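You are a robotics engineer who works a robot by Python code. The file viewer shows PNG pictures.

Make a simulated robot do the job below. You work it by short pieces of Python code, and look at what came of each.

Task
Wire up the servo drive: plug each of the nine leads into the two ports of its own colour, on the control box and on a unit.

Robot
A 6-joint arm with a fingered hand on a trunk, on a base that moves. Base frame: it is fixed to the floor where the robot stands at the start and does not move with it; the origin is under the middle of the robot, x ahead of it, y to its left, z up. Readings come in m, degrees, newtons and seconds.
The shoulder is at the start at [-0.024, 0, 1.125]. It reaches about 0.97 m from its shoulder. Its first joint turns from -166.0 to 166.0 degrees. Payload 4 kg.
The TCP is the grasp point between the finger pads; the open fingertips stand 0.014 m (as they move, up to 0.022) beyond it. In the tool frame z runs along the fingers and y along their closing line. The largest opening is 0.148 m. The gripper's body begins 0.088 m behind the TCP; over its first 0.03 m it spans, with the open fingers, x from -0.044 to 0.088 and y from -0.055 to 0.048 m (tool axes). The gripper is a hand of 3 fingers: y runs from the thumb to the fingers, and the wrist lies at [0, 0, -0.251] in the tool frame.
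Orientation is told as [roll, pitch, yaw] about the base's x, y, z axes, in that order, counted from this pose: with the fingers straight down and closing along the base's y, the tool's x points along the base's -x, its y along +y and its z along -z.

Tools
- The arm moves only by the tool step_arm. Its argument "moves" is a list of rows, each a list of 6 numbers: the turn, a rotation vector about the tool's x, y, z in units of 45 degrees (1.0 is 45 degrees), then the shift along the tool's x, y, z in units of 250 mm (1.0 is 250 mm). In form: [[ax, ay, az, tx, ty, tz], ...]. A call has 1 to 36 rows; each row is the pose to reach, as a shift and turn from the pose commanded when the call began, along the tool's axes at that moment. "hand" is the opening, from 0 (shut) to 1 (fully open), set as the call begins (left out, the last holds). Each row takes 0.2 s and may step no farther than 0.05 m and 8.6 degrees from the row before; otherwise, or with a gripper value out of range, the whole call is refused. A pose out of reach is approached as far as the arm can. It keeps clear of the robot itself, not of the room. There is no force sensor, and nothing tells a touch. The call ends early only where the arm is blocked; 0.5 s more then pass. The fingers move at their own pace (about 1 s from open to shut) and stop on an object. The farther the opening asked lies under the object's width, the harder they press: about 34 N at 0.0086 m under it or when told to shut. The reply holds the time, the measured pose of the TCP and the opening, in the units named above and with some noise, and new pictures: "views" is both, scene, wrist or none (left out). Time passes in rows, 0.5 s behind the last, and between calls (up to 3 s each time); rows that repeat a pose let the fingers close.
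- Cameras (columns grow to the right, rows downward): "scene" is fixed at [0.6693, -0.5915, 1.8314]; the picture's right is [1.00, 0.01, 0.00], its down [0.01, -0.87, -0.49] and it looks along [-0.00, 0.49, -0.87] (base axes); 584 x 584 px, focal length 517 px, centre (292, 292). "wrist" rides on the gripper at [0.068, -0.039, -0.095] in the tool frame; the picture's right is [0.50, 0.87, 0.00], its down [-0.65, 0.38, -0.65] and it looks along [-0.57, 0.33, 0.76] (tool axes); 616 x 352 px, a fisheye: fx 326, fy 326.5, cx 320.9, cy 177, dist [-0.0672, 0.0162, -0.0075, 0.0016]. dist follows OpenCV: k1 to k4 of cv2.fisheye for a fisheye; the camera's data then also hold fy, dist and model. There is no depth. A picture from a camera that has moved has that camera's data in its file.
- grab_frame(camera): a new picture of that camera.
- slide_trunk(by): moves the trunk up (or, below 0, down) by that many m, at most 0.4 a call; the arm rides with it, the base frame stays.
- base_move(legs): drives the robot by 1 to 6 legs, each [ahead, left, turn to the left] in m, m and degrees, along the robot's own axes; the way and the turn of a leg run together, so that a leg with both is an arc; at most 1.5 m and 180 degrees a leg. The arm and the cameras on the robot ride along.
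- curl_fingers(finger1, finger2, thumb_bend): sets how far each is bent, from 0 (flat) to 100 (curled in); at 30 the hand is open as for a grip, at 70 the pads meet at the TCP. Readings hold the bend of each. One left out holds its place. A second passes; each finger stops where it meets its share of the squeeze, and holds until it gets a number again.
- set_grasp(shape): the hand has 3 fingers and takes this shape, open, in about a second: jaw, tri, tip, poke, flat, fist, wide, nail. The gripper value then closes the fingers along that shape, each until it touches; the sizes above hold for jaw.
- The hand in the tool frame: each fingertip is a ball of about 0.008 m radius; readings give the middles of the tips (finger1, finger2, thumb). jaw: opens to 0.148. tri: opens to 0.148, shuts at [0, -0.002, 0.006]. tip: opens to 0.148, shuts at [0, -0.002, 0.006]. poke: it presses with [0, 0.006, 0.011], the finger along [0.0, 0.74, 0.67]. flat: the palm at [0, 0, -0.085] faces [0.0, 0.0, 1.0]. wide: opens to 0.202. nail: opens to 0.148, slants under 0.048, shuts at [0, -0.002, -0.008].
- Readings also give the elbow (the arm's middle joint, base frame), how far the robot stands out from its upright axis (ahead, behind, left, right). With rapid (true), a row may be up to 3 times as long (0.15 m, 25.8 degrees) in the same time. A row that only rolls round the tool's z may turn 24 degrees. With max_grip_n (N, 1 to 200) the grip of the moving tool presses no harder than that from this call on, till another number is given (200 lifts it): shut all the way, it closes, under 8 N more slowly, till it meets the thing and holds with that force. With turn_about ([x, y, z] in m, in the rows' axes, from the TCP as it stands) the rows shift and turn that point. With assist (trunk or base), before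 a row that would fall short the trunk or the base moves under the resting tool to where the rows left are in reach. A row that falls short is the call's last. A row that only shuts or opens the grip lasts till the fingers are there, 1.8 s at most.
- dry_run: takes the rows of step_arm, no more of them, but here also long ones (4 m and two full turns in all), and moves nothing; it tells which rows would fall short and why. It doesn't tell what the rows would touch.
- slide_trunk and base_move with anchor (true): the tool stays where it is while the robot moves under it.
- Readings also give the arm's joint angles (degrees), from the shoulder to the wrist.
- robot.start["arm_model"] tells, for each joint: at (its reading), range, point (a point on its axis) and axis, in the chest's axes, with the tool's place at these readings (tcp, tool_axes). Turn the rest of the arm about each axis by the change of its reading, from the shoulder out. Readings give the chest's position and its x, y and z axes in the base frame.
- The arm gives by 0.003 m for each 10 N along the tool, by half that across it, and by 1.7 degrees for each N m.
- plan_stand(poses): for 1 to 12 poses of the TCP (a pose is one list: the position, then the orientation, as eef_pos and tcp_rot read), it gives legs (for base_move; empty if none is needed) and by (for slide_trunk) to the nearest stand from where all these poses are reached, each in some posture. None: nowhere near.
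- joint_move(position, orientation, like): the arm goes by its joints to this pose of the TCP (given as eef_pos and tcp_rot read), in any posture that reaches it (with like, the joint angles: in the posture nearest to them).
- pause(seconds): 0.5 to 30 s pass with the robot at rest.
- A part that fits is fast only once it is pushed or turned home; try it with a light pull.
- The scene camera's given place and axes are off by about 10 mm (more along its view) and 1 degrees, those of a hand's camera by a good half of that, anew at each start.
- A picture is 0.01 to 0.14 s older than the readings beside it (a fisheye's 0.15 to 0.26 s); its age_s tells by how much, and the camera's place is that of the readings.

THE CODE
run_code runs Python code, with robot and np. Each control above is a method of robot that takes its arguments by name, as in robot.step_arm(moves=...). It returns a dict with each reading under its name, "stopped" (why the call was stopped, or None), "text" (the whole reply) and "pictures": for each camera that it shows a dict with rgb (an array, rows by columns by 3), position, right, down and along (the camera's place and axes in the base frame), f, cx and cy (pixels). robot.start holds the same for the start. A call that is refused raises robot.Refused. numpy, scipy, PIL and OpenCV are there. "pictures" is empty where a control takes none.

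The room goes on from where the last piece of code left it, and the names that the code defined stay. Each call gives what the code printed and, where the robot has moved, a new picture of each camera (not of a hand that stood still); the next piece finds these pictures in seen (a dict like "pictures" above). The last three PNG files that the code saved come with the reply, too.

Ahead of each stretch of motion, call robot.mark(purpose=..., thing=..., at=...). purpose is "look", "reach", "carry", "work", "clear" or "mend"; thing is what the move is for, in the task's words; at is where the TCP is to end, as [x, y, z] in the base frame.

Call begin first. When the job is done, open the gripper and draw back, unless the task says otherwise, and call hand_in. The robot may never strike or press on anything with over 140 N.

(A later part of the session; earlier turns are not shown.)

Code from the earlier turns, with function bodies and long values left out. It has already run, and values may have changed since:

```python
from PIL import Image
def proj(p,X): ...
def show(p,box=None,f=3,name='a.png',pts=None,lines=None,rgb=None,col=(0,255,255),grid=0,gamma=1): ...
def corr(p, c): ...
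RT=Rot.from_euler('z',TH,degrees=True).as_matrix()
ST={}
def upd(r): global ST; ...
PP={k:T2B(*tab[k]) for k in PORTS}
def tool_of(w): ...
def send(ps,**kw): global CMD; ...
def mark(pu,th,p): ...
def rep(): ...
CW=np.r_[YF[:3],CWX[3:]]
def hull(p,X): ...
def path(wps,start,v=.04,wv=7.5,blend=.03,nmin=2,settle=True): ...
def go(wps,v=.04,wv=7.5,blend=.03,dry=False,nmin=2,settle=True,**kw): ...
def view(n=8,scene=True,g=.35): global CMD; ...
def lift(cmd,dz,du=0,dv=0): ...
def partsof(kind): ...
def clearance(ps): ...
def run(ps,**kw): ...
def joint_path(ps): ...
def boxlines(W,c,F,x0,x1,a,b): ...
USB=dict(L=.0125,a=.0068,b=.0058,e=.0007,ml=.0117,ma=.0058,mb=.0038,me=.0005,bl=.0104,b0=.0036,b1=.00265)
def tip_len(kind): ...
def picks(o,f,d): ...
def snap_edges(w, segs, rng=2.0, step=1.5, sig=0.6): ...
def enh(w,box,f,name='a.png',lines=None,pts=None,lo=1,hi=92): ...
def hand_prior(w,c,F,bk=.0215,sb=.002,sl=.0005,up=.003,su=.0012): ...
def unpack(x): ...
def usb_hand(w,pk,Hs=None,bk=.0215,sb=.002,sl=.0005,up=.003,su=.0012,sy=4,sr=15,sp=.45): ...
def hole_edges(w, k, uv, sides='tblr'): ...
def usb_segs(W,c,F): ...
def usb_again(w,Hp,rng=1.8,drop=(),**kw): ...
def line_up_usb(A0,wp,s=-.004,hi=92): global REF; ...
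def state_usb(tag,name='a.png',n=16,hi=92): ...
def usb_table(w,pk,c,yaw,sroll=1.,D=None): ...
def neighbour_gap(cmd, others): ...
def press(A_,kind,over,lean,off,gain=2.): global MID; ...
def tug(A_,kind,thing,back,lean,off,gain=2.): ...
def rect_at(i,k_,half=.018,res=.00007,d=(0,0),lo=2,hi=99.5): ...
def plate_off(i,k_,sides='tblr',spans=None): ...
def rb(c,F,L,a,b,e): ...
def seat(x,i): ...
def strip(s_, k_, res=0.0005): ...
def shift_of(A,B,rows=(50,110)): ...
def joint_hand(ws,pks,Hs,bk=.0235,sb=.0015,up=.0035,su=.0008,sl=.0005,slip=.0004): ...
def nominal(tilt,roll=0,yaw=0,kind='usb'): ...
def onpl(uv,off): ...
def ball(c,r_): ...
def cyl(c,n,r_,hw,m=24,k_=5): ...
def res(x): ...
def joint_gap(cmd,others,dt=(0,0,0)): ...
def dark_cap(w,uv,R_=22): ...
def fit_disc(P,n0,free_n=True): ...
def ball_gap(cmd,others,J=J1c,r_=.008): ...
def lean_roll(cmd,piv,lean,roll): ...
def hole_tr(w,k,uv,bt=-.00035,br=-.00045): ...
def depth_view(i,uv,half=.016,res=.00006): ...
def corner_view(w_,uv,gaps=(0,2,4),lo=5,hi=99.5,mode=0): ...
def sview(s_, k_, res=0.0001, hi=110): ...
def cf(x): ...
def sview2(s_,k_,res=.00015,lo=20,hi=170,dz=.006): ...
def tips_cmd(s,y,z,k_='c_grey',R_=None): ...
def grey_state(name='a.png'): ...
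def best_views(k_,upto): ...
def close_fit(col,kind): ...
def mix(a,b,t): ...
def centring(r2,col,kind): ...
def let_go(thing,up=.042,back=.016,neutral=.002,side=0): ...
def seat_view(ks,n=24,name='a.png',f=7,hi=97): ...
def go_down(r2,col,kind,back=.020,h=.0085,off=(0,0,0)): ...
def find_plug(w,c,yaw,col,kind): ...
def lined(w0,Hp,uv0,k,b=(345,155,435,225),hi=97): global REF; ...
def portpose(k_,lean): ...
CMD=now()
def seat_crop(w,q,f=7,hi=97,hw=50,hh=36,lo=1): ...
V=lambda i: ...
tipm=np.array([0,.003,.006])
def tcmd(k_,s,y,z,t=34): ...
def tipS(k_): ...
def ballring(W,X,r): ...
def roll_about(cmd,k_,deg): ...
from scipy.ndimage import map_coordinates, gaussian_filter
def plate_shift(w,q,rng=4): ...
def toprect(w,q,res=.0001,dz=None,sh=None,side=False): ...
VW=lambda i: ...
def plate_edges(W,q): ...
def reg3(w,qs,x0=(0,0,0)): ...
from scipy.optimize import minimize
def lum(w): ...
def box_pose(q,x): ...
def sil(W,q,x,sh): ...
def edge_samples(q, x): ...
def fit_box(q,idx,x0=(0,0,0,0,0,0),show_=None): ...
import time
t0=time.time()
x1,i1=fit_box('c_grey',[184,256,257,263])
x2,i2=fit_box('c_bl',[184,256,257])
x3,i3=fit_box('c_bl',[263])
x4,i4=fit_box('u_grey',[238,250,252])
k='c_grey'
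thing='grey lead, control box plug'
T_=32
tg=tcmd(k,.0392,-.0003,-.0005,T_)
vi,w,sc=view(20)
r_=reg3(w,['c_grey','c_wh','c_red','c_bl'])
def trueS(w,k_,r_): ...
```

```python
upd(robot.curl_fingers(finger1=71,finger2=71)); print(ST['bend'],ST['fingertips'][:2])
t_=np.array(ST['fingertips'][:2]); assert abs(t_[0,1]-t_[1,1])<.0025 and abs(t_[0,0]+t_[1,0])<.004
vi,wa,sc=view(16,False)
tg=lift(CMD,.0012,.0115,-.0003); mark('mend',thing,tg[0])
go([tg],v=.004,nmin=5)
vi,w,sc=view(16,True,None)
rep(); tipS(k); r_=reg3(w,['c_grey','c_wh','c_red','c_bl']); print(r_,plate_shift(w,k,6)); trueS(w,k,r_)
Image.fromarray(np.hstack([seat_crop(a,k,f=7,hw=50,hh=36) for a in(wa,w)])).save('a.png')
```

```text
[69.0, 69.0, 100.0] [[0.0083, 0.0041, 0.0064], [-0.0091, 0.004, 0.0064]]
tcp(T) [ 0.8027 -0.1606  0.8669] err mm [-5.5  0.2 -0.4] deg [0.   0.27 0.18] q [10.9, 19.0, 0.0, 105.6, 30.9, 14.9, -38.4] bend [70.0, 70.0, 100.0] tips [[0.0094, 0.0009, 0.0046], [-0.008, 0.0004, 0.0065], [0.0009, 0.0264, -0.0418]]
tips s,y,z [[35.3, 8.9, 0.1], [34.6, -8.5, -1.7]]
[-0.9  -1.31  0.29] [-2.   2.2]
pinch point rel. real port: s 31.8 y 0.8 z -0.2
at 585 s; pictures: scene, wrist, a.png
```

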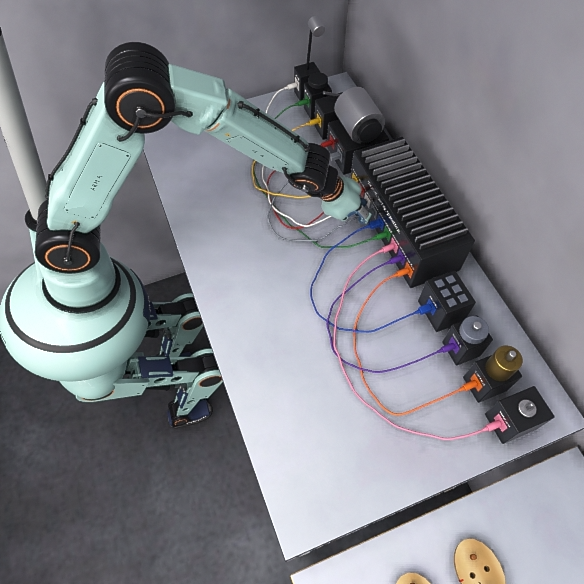

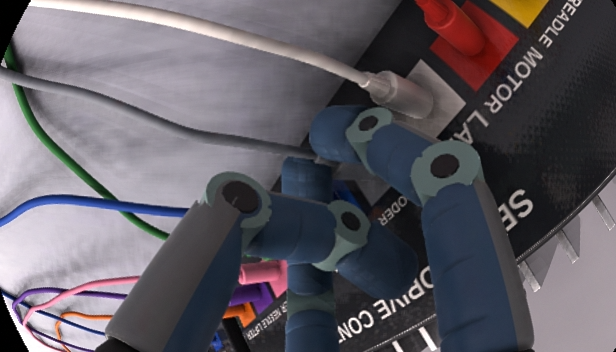

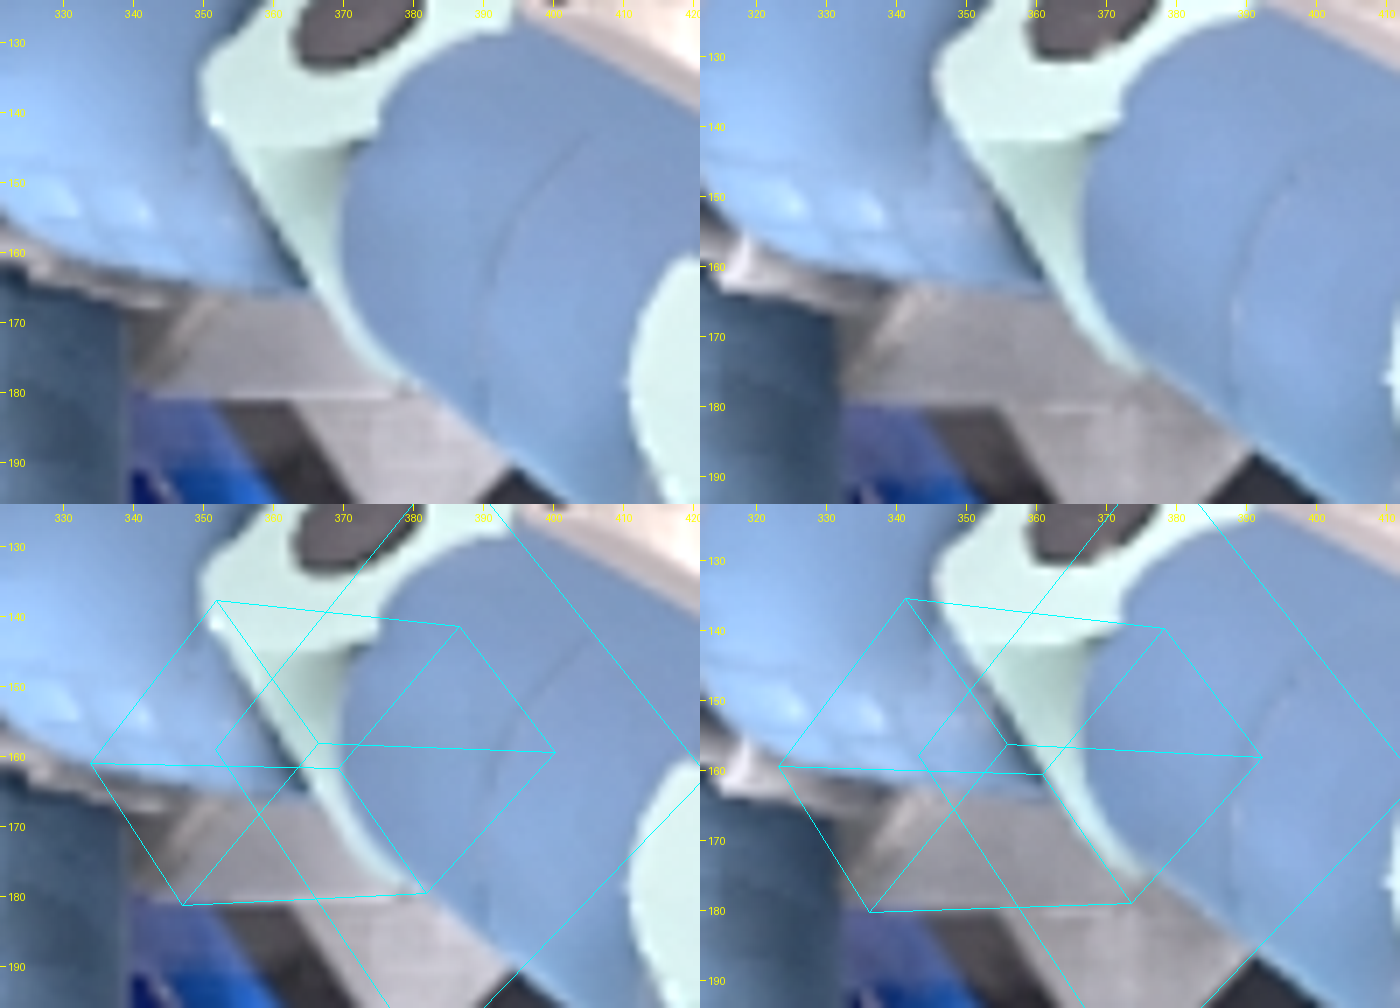

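```python
tg=lift(CMD,.0018,.0003,-.0012); send([mix(CMD,tg,.6),tg,tg])
wa=w; vi,w,sc=view(16,True,None)
rep(); tipS(k); r_=reg3(w,['c_grey','c_wh','c_red','c_bl']); print(r_,plate_shift(w,k,6)); trueS(w,k,r_)
Image.fromarray(np.hstack([seat_crop(a,k,f=7,hw=54,hh=36) for a in(wa,w)])).save('a.png')
```

```text
tcp(T) [ 0.8036 -0.161   0.8689] err mm [-4.8  1.  -0.2] deg [0.11 0.62 0.15] q [10.9, 18.9, 0.0, 105.1, 29.5, 15.7, -36.9] bend [70.0, 71.0, 100.0] tips [[0.0091, -0.0005, 0.005], [-0.0081, -0.0009, 0.0059], [0.0009, 0.0264, -0.0418]]
tips s,y,z [[35.3, 8.2, 1.1], [35.1, -9.0, 0.1]]
[-0.22 -1.12  0.86] [-0.8  3. ]
pinch point rel. real port: s 31.6 y 0.3 z 1.2
at 586 s; pictures: scene, wrist, a.png
```

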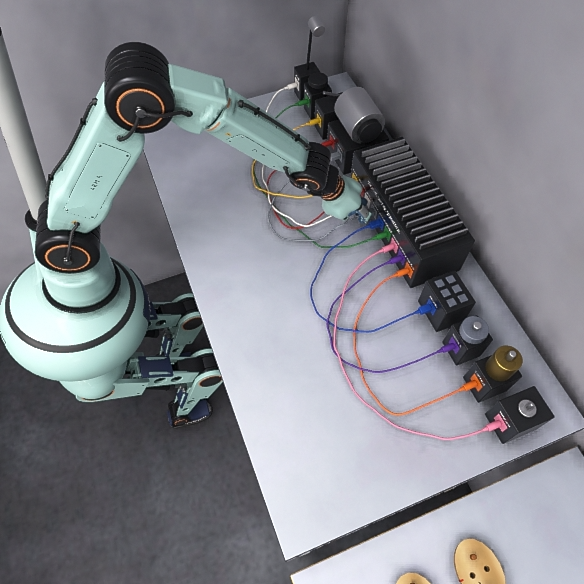

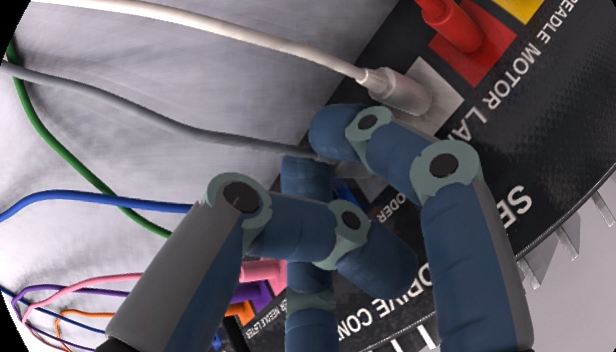

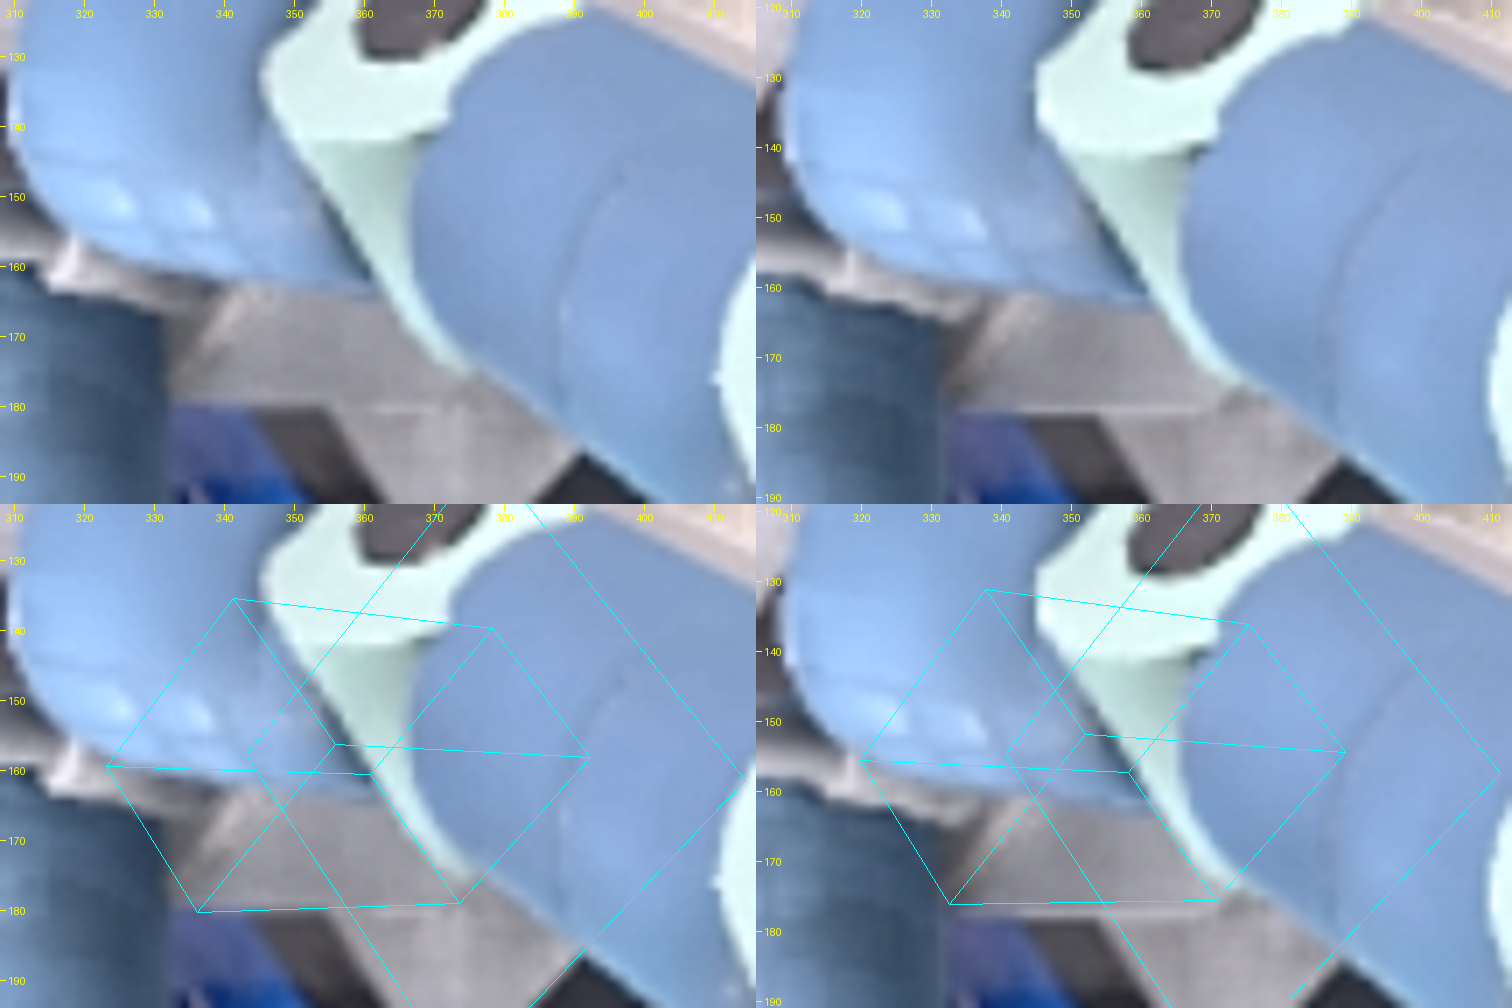

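```python
tg=lift(CMD,-.0016,-.0092,0); mark('work',thing,tg[0])
go([tg],v=.005,nmin=4)
wa=w; vi,w,sc=view(16,True,None)
rep(); tipS(k); r_=reg3(w,['c_grey','c_wh','c_red','c_bl']); print(r_,plate_shift(w,k,6)); trueS(w,k,r_)
Image.fromarray(np.hstack([seat_crop(a,k,f=7,hw=54,hh=36) for a in(wa,w)])).save('a.png')
```

```text
tcp(T) [ 0.7984 -0.1611  0.8674] err mm [-0.8  0.9 -0.1] deg [0.02 0.28 0.19] q [11.1, 18.3, 0.0, 106.6, 32.1, 14.8, -39.7] bend [68.0, 69.0, 100.0] tips [[0.0101, 0.0045, 0.0076], [-0.0069, 0.0041, 0.0067], [0.0009, 0.0264, -0.0418]]
tips s,y,z [[34.9, 9.2, 0.0], [35.6, -7.8, 0.6]]
[-0.33 -0.69  0.15] [-1.2  1.4]
pinch point rel. real port: s 36.6 y -0.2 z 0.5
at 587 s; pictures: scene, wrist, a.png
```

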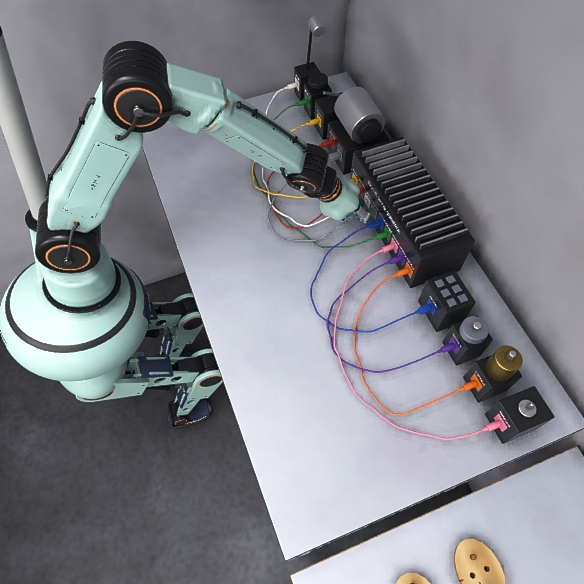

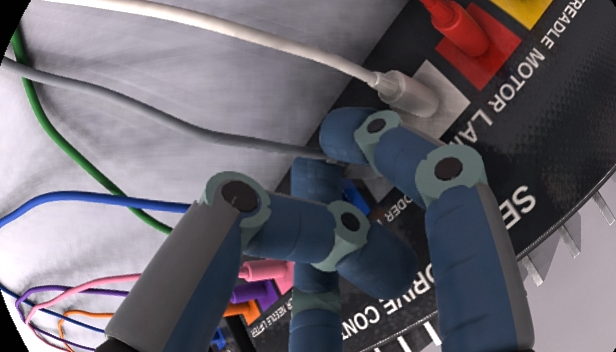

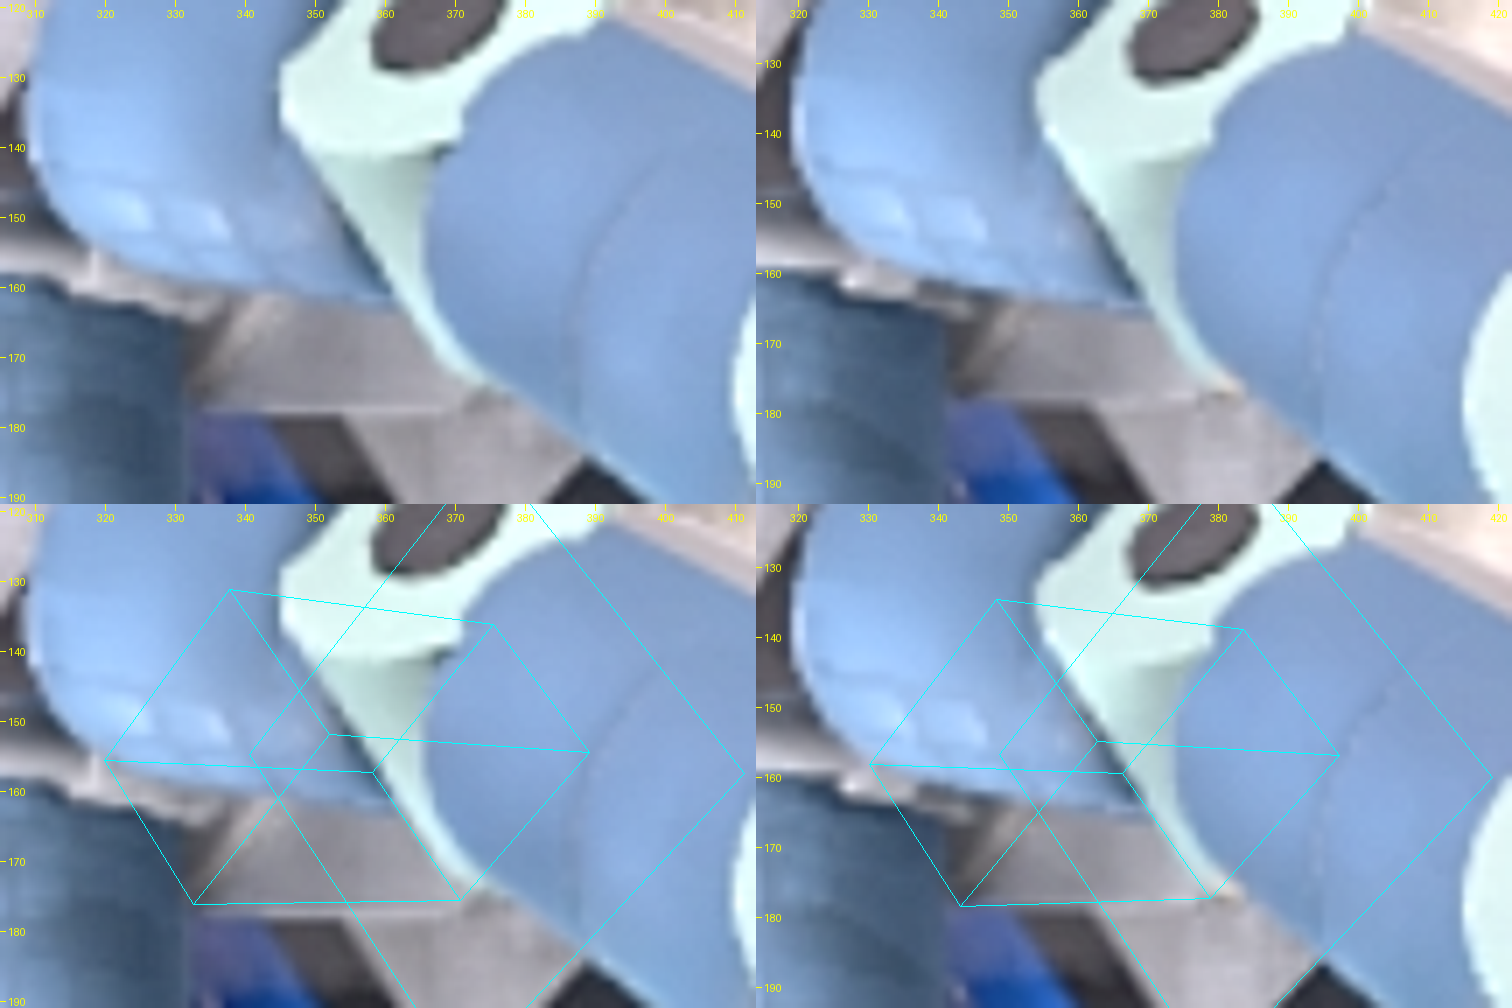

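```python
tg=lift(CMD,.042,-.008)
mark('clear',thing,tg[0])
upd(robot.curl_fingers(finger1=64,finger2=64))
go([lift(CMD,.012,-.001),tg],v=.016,nmin=4,blend=.008)
vi,w,sc=view(24); rep()
Image.fromarray(np.hstack([seat_crop(w,q) for q in('c_grey','c_wh')])).save('a.png')
ims=[np.hstack([toprect(w_,q),toprect(w_,q,side=True)]) for w_,q in((VW(184),'c_grey'),(w,'c_grey'),(VW(263),'c_bl'),(w,'c_bl'))]; Image.fromarray(np.vstack(ims)).save('b.png')
```

```text
tcp(T) [ 0.7915 -0.1613  0.9088] err mm [ 0.2  0.5 -0.5] deg [0.02 0.15 0.05] q [11.5, 13.7, 0.0, 106.2, 25.1, 19.2, -32.6] bend [64.0, 64.0, 100.0] tips [[0.0161, 0.0102, 0.0054], [-0.0156, 0.01, 0.006], [-0.0006, 0.0289, -0.0388]]
at 590 s; pictures: scene, wrist, a.png, b.png
```

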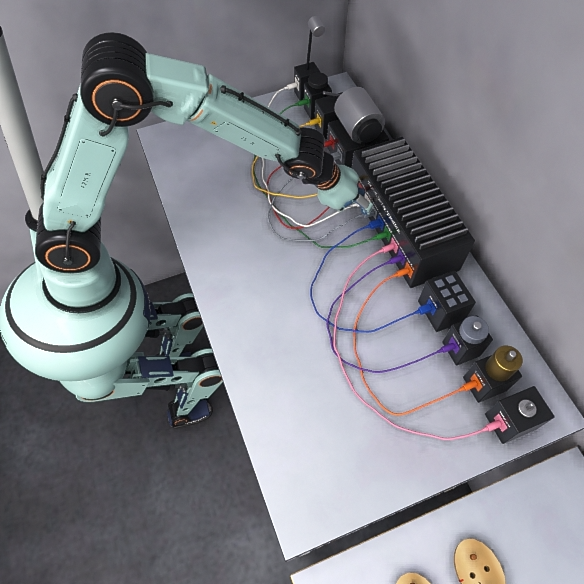

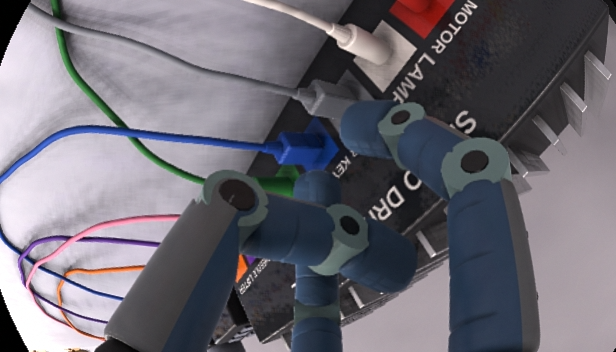

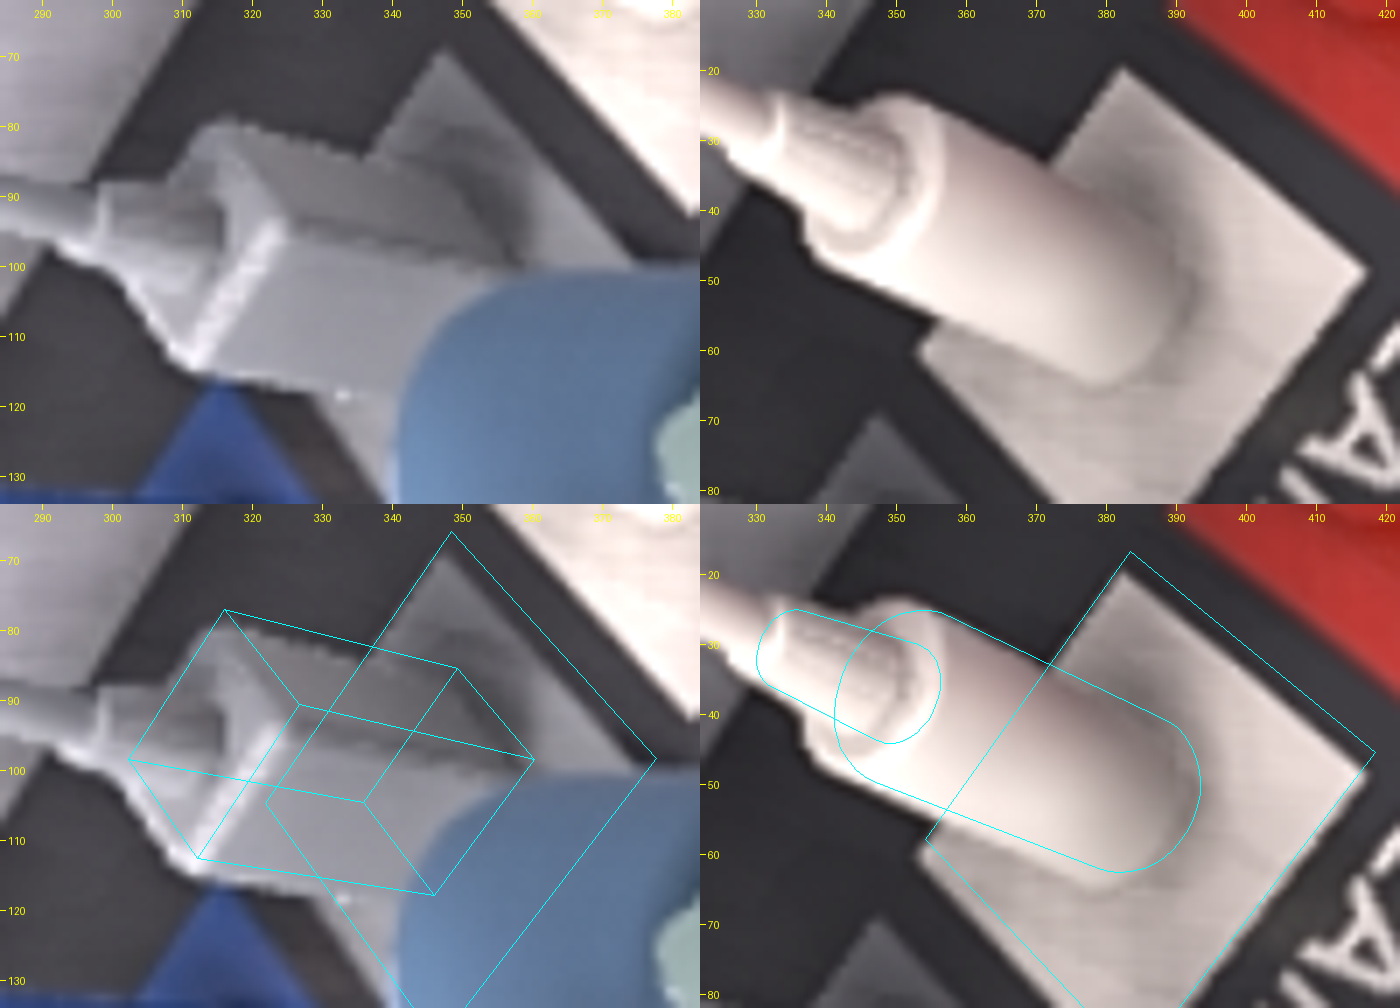

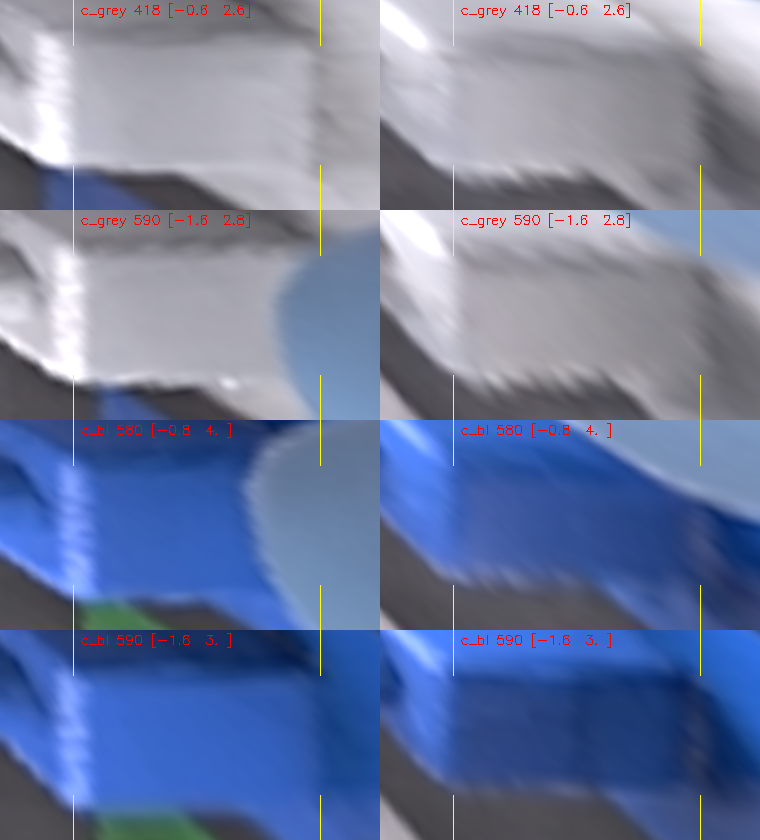

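```python
k='u_bl'; thing='blue lead, unit plug'; T_=34
hv=tcmd(k,.045,0,.032,T_)
ps=path([lift(mix(CMD,hv,.5),.014,-.012),lift(hv,.010,-.003,.02),hv],CMD,.045,7.5,.04); clearance(ps); joint_path(ps)
mark('mend',thing,tcmd(k,.039,0,-.0007)[0]); run(ps)
vi,w,sc=view(24); rep(); print(reg3(w,['u_bl','u_pur','u_or']))
Image.fromarray(np.hstack([seat_crop(w,q) for q in('u_bl','u_pur')])).save('a.png')
ims=[np.hstack([toprect(w_,q),toprect(w_,q,side=True)]) for w_,q in((w,'u_bl'),(VW(263),'c_bl'),(VW(257),'c_bl'))]; Image.fromarray(np.vstack(ims)).save('b.png')
```

```text
clear: box 0.035 table 0.082 wall 0.497 rows 10
min |j5| 20 max step [5. 4. 6. 6. 3. 9.] range [ 13.  14.  82.  28.  20. -70.] [ 40.  31. 106.  47.  39. -37.] err 0.0
tcp(T) [ 0.7907 -0.434   0.8985] err mm [ 0.3  0.3 -0. ] deg [-0.05  0.11  0.09] q [40.0, 31.5, 0.0, 81.4, 46.2, 39.3, -69.8] bend [64.0, 64.0, 100.0] tips [[0.0161, 0.0102, 0.0054], [-0.0156, 0.01, 0.006], [0.0001, 0.0281, -0.0378]]
[-0.33 -2.91 -0.19]
at 592 s; pictures: scene, wrist, a.png, b.png
```

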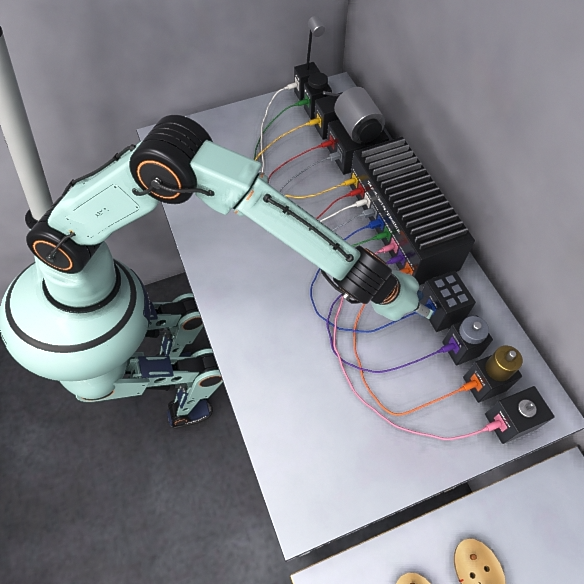

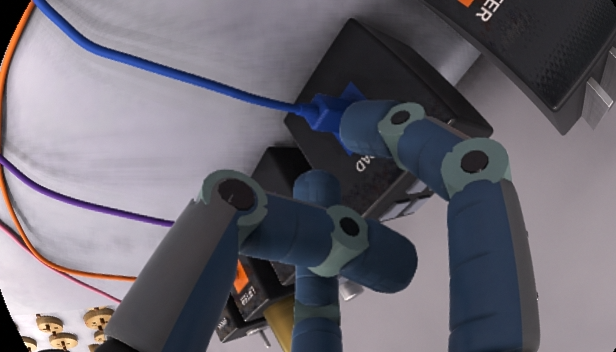

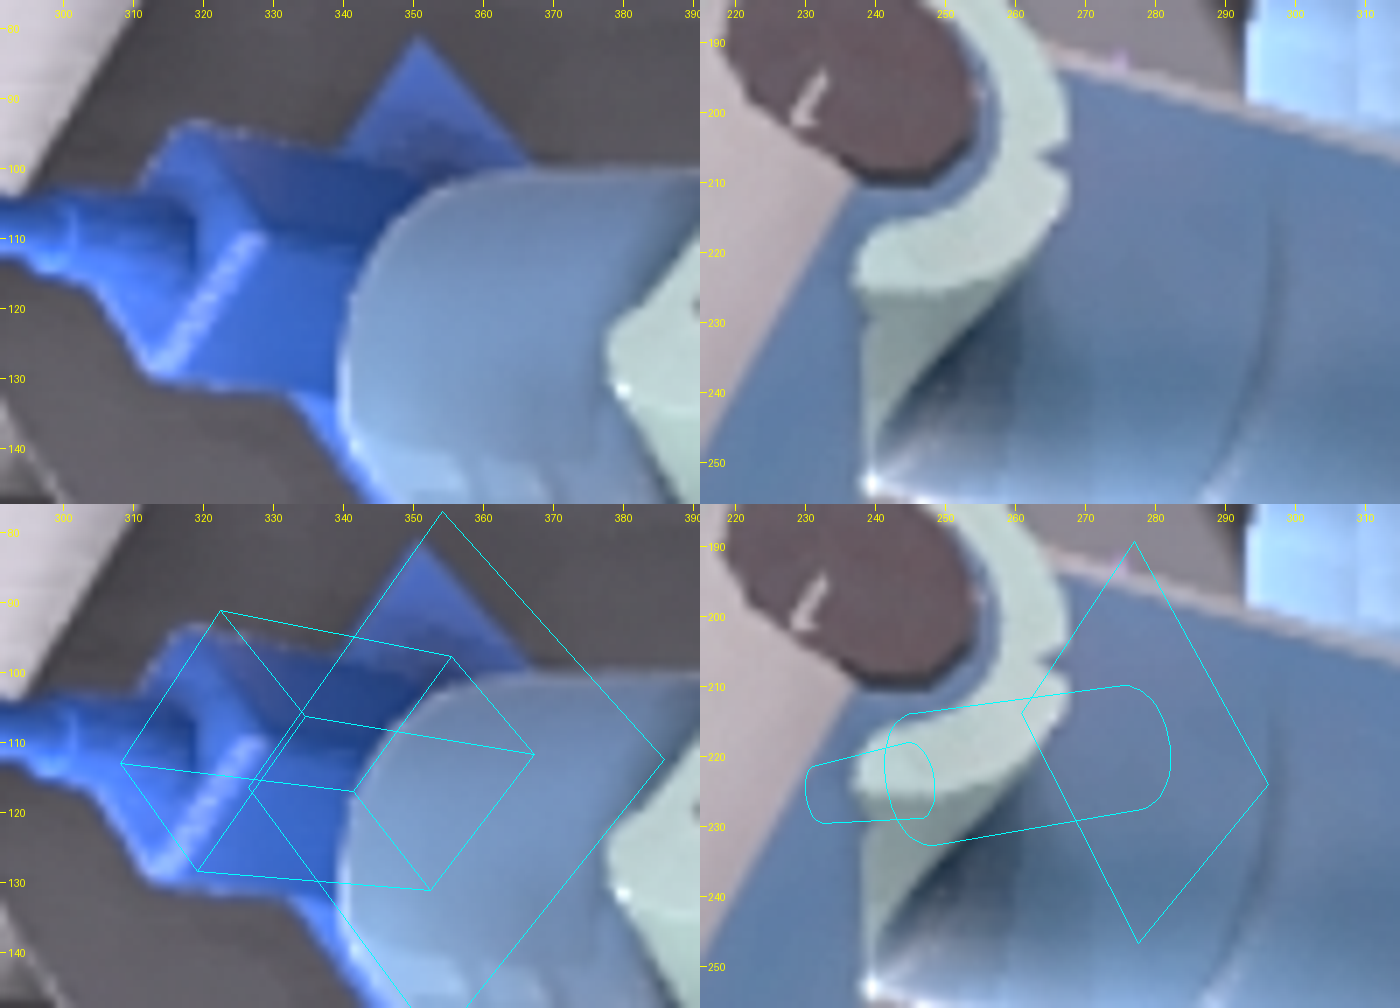

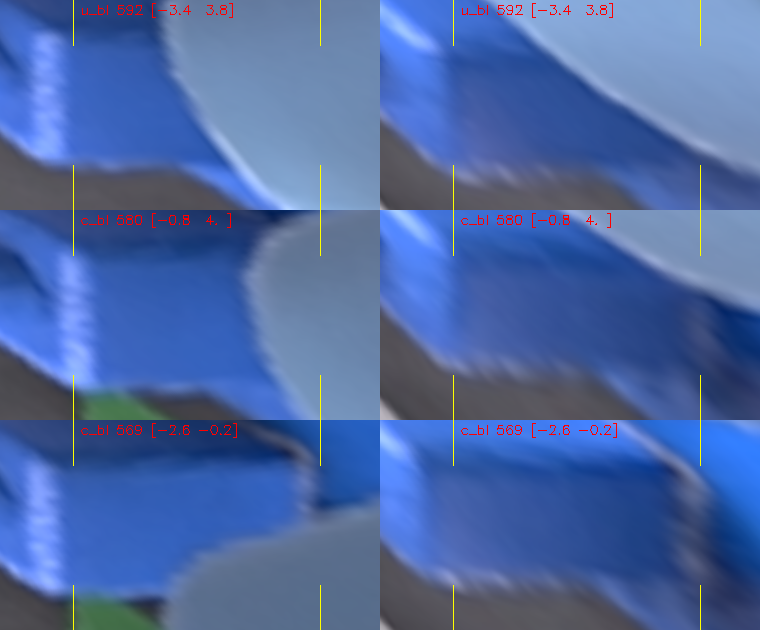

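```python
tg=tcmd(k,.0388,-.0021,-.0010,T_)
go([lift(tg,.012,-.001),tg],v=.012,nmin=4,blend=.008)
vi,w,sc=view(20); rep(); r_=reg3(w,['u_bl','c_or','u_or'],); print(r_,plate_shift(w,k,7)); trueS(w,k,r_)
Image.fromarray(seat_crop(w,k,f=6,hw=70,hh=45)).save('a.png')
```

```text
tcp(T) [ 0.7962 -0.4365  0.8662] err mm [-0.1 -0.   0.4] deg [-0.1   0.11  0.08] q [39.4, 34.8, 0.0, 81.1, 48.8, 36.8, -72.8] bend [64.0, 64.0, 100.0] tips [[0.0161, 0.0102, 0.0054], [-0.0156, 0.01, 0.006], [0.0001, 0.0281, -0.0378]]
[-1.41 -1.8  -0.43] [-4.8  2. ]
pinch point rel. real port: s 37.5 y -0.3 z -0.4
at 594 s; pictures: scene, wrist, a.png
```

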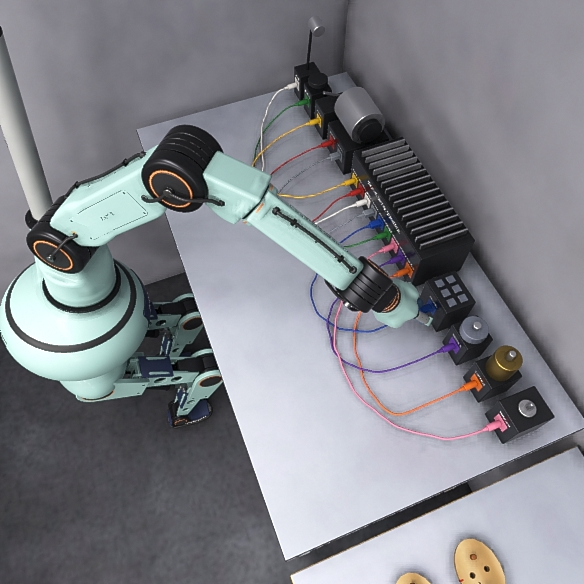

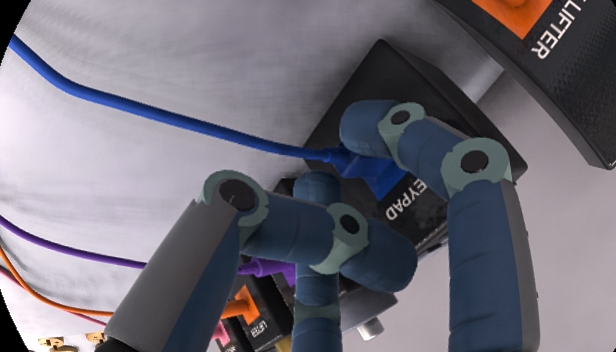

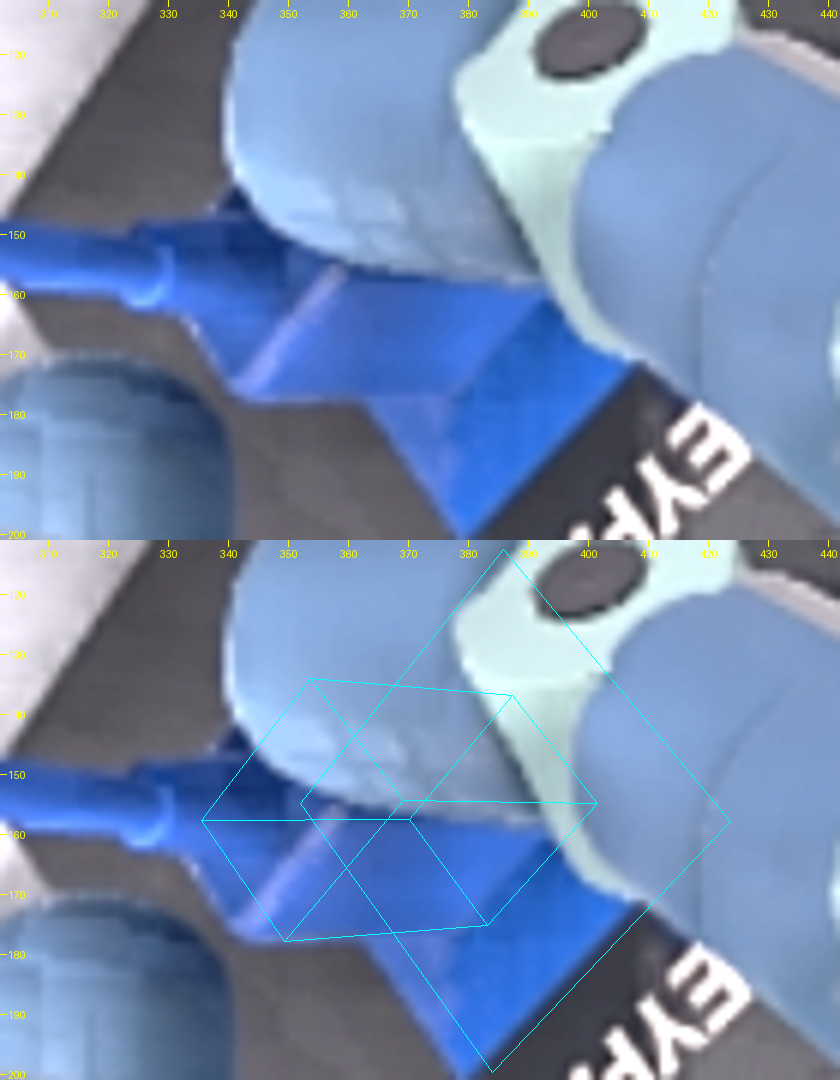

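```python
upd(robot.curl_fingers(finger1=71,finger2=71)); print(ST['bend'],ST['fingertips'][:2])
t_=np.array(ST['fingertips'][:2]); assert abs(t_[0,1]-t_[1,1])<.0025 and abs(t_[0,0]+t_[1,0])<.004
vi,wa,sc=view(16,False)
tg=lift(CMD,.0020,.0105,0); mark('mend',thing,tg[0])
go([tg],v=.004,nmin=5)
vi,w,sc=view(16,True,None)
rep(); tipS(k); r_=reg3(w,['u_bl','c_or','u_or']); print(r_,plate_shift(wa,k,7),plate_shift(w,k,7)); trueS(w,k,r_)
Image.fromarray(np.hstack([seat_crop(a,k,f=7,hw=54,hh=36) for a in(wa,w)])).save('a.png')
```

```text
[69.0, 69.0, 100.0] [[0.008, 0.0035, 0.0074], [-0.0092, 0.004, 0.0073]]
tcp(T) [ 0.8036 -0.4358  0.8681] err mm [-3.6  0.7  0.2] deg [-0.07  0.24  0.08] q [38.9, 35.6, 0.0, 79.2, 47.2, 37.3, -70.6] bend [71.0, 70.0, 100.0] tips [[0.0089, -0.0005, 0.0045], [-0.0094, -0.0007, 0.0048], [-0.0001, 0.0267, -0.0409]]
tips s,y,z [[35.4, 7.4, 0.8], [35.4, -10.9, 0.5]]
[-0.86 -0.7   0.7 ] [-4.6  2.4] [-2.  3.]
pinch point rel. real port: s 30.8 y -0.7 z 0.8
at 597 s; pictures: scene, wrist, a.png
```

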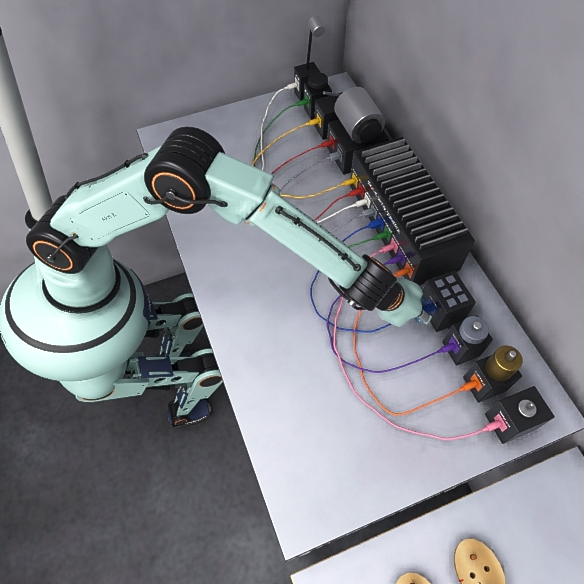

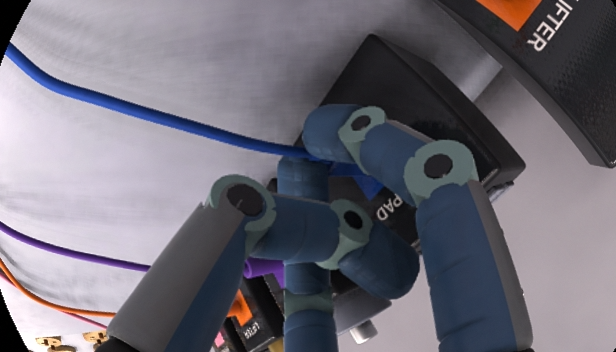

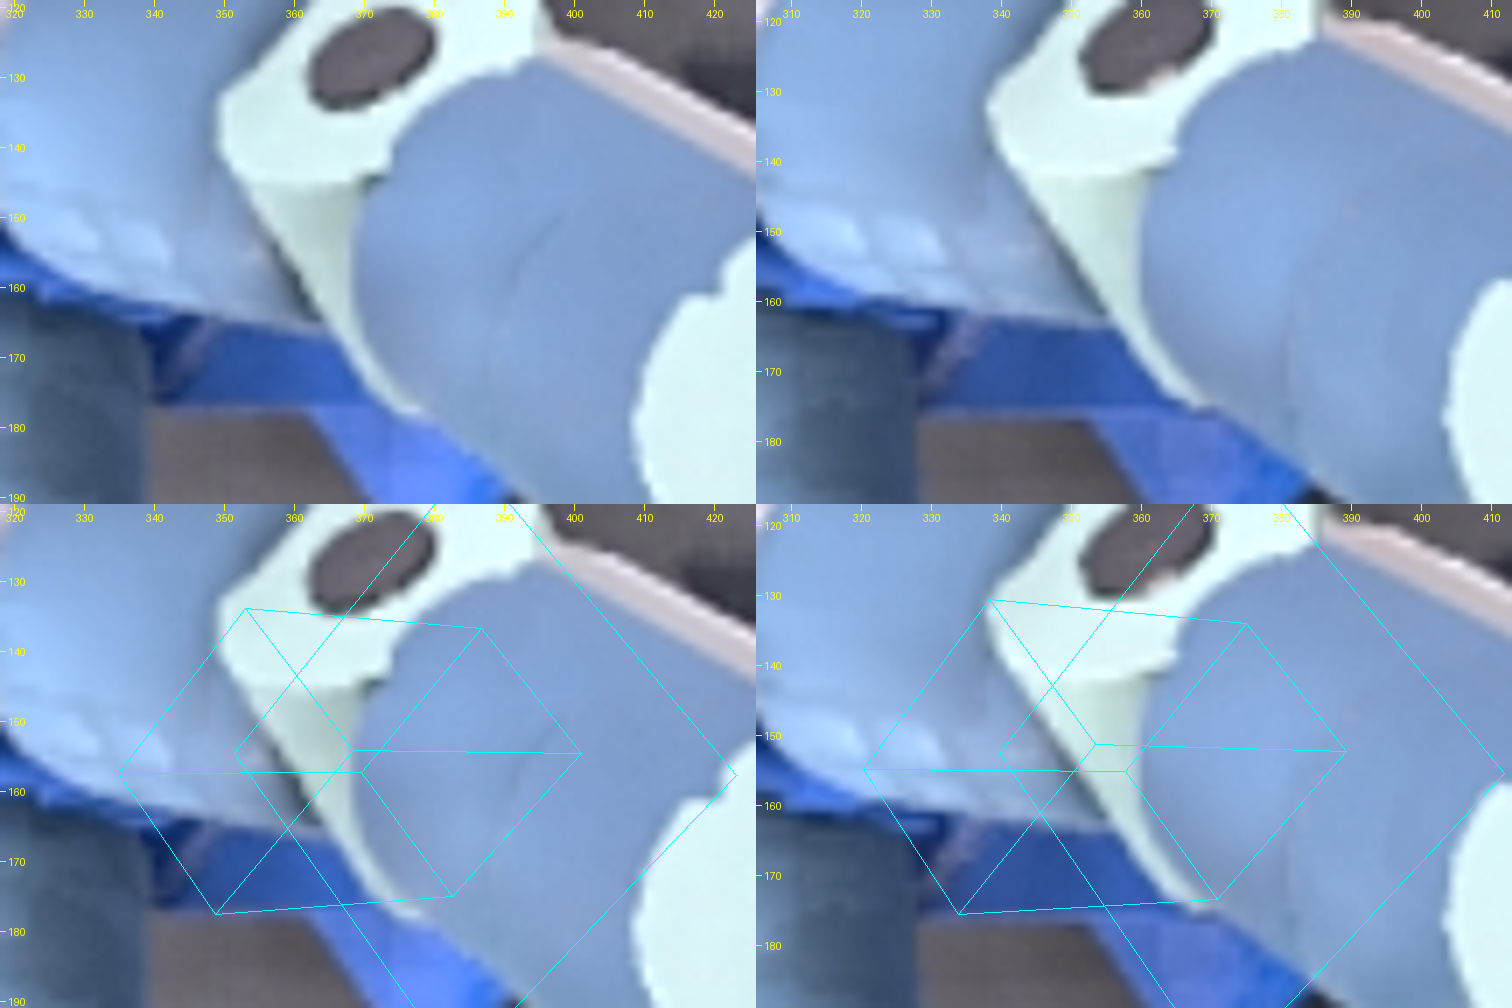

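```python
def cmp(w_,q,b=(295,140,395,205),f=7,g=.7):
    W=corr(w_,CW); sh=plate_shift(w_,q,7); c,F=box_pose(q,np.zeros(6)); Ls=[l+sh for l in boxlines(W,c,F,-USB['L'],USB['L'],USB['a'],USB['b'])]+[np.r_[h,h[:1]] for h in sil(W,q,np.zeros(6),sh)[1:2]]
    a=w_['f32'][b[1]:b[3],b[0]:b[2]]; rgb=(np.clip(w_['f32']/np.percentile(a.max(2),90),0,1)**g*255).astype(np.uint8); return np.array(show(w_,b,f,None,rgb=rgb,lines=Ls,grid=10))
Image.fromarray(np.vstack([np.hstack([cmp(w,'u_bl'),cmp(wa,'u_bl')]),np.hstack([cmp(VW(261),'c_bl'),cmp(VW(259),'c_bl')])])).save('a.png')
```

```text
at 597 s; pictures: a.png
```

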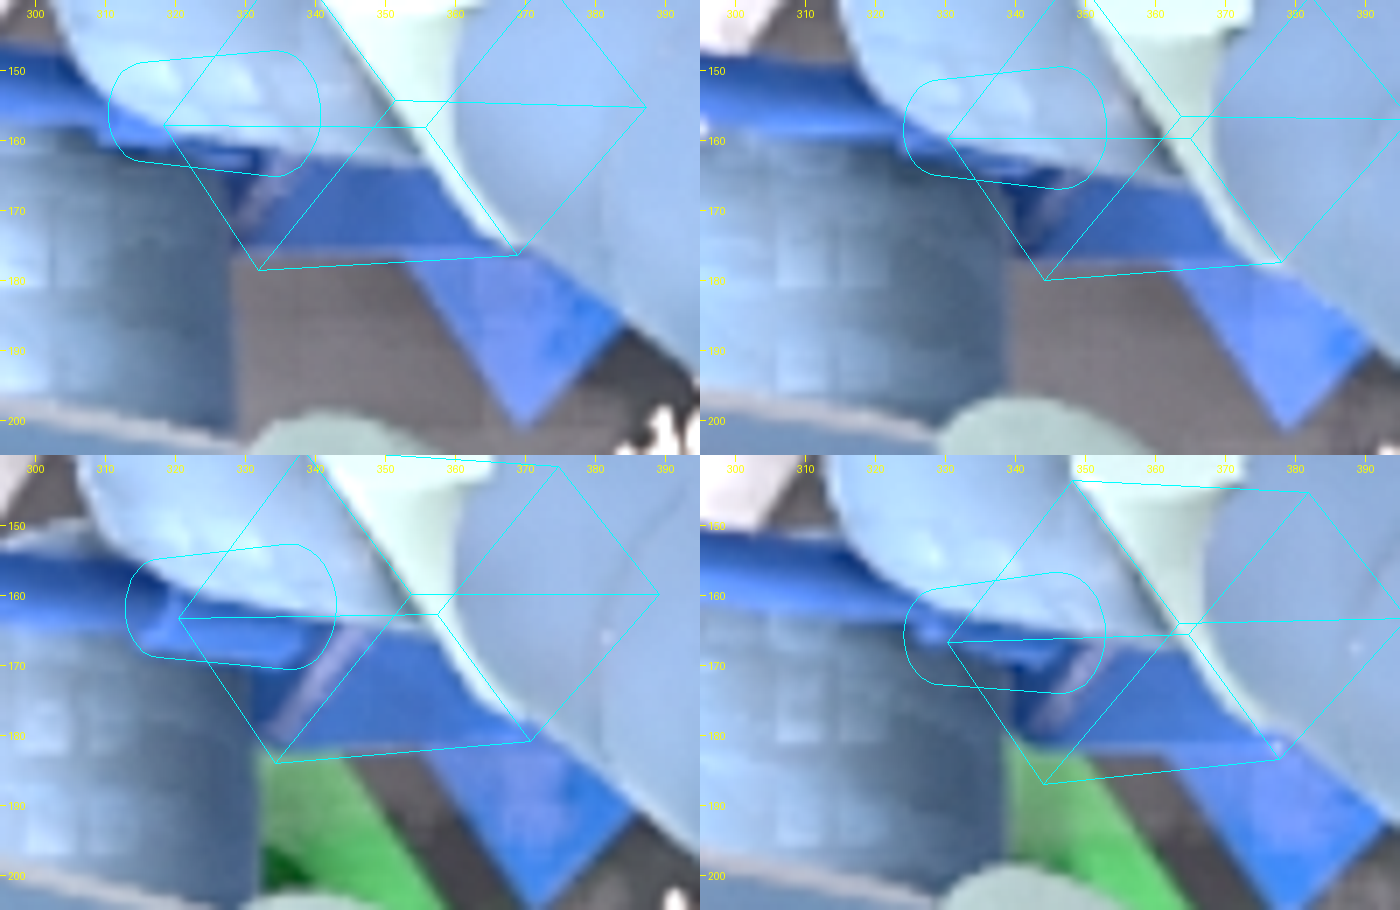

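```python
tg=lift(CMD,.0024,0,.0011); send([mix(CMD,tg,.4),mix(CMD,tg,.85),tg,tg])
wa=w; vi,w,sc=view(16,True,None)
rep(); tipS(k); r_=reg3(w,['u_bl','c_or','u_or']); print(r_,plate_shift(w,k,7)); trueS(w,k,r_)
Image.fromarray(np.vstack([np.hstack([cmp(w,'u_bl'),cmp(wa,'u_bl')]),np.hstack([cmp(VW(261),'c_bl'),cmp(VW(236),'u_grey')])])).save('a.png')
```

```text
tcp(T) [ 0.8028 -0.4346  0.8683] err mm [-4.4  0.8 -2.1] deg [0.02 0.4  0.05] q [38.8, 35.3, 0.0, 79.4, 47.0, 37.3, -70.3] bend [71.0, 70.0, 100.0] tips [[0.008, 0.0002, 0.0054], [-0.0093, -0.0008, 0.0063], [-0.0001, 0.0267, -0.0409]]
tips s,y,z [[35.2, 7.8, 0.6], [35.5, -9.5, -0.7]]
[-1.17 -0.67  0.41] [-2.6  2.2]
pinch point rel. real port: s 31.3 y 0.4 z 1.2
at 598 s; pictures: scene, wrist, a.png
```

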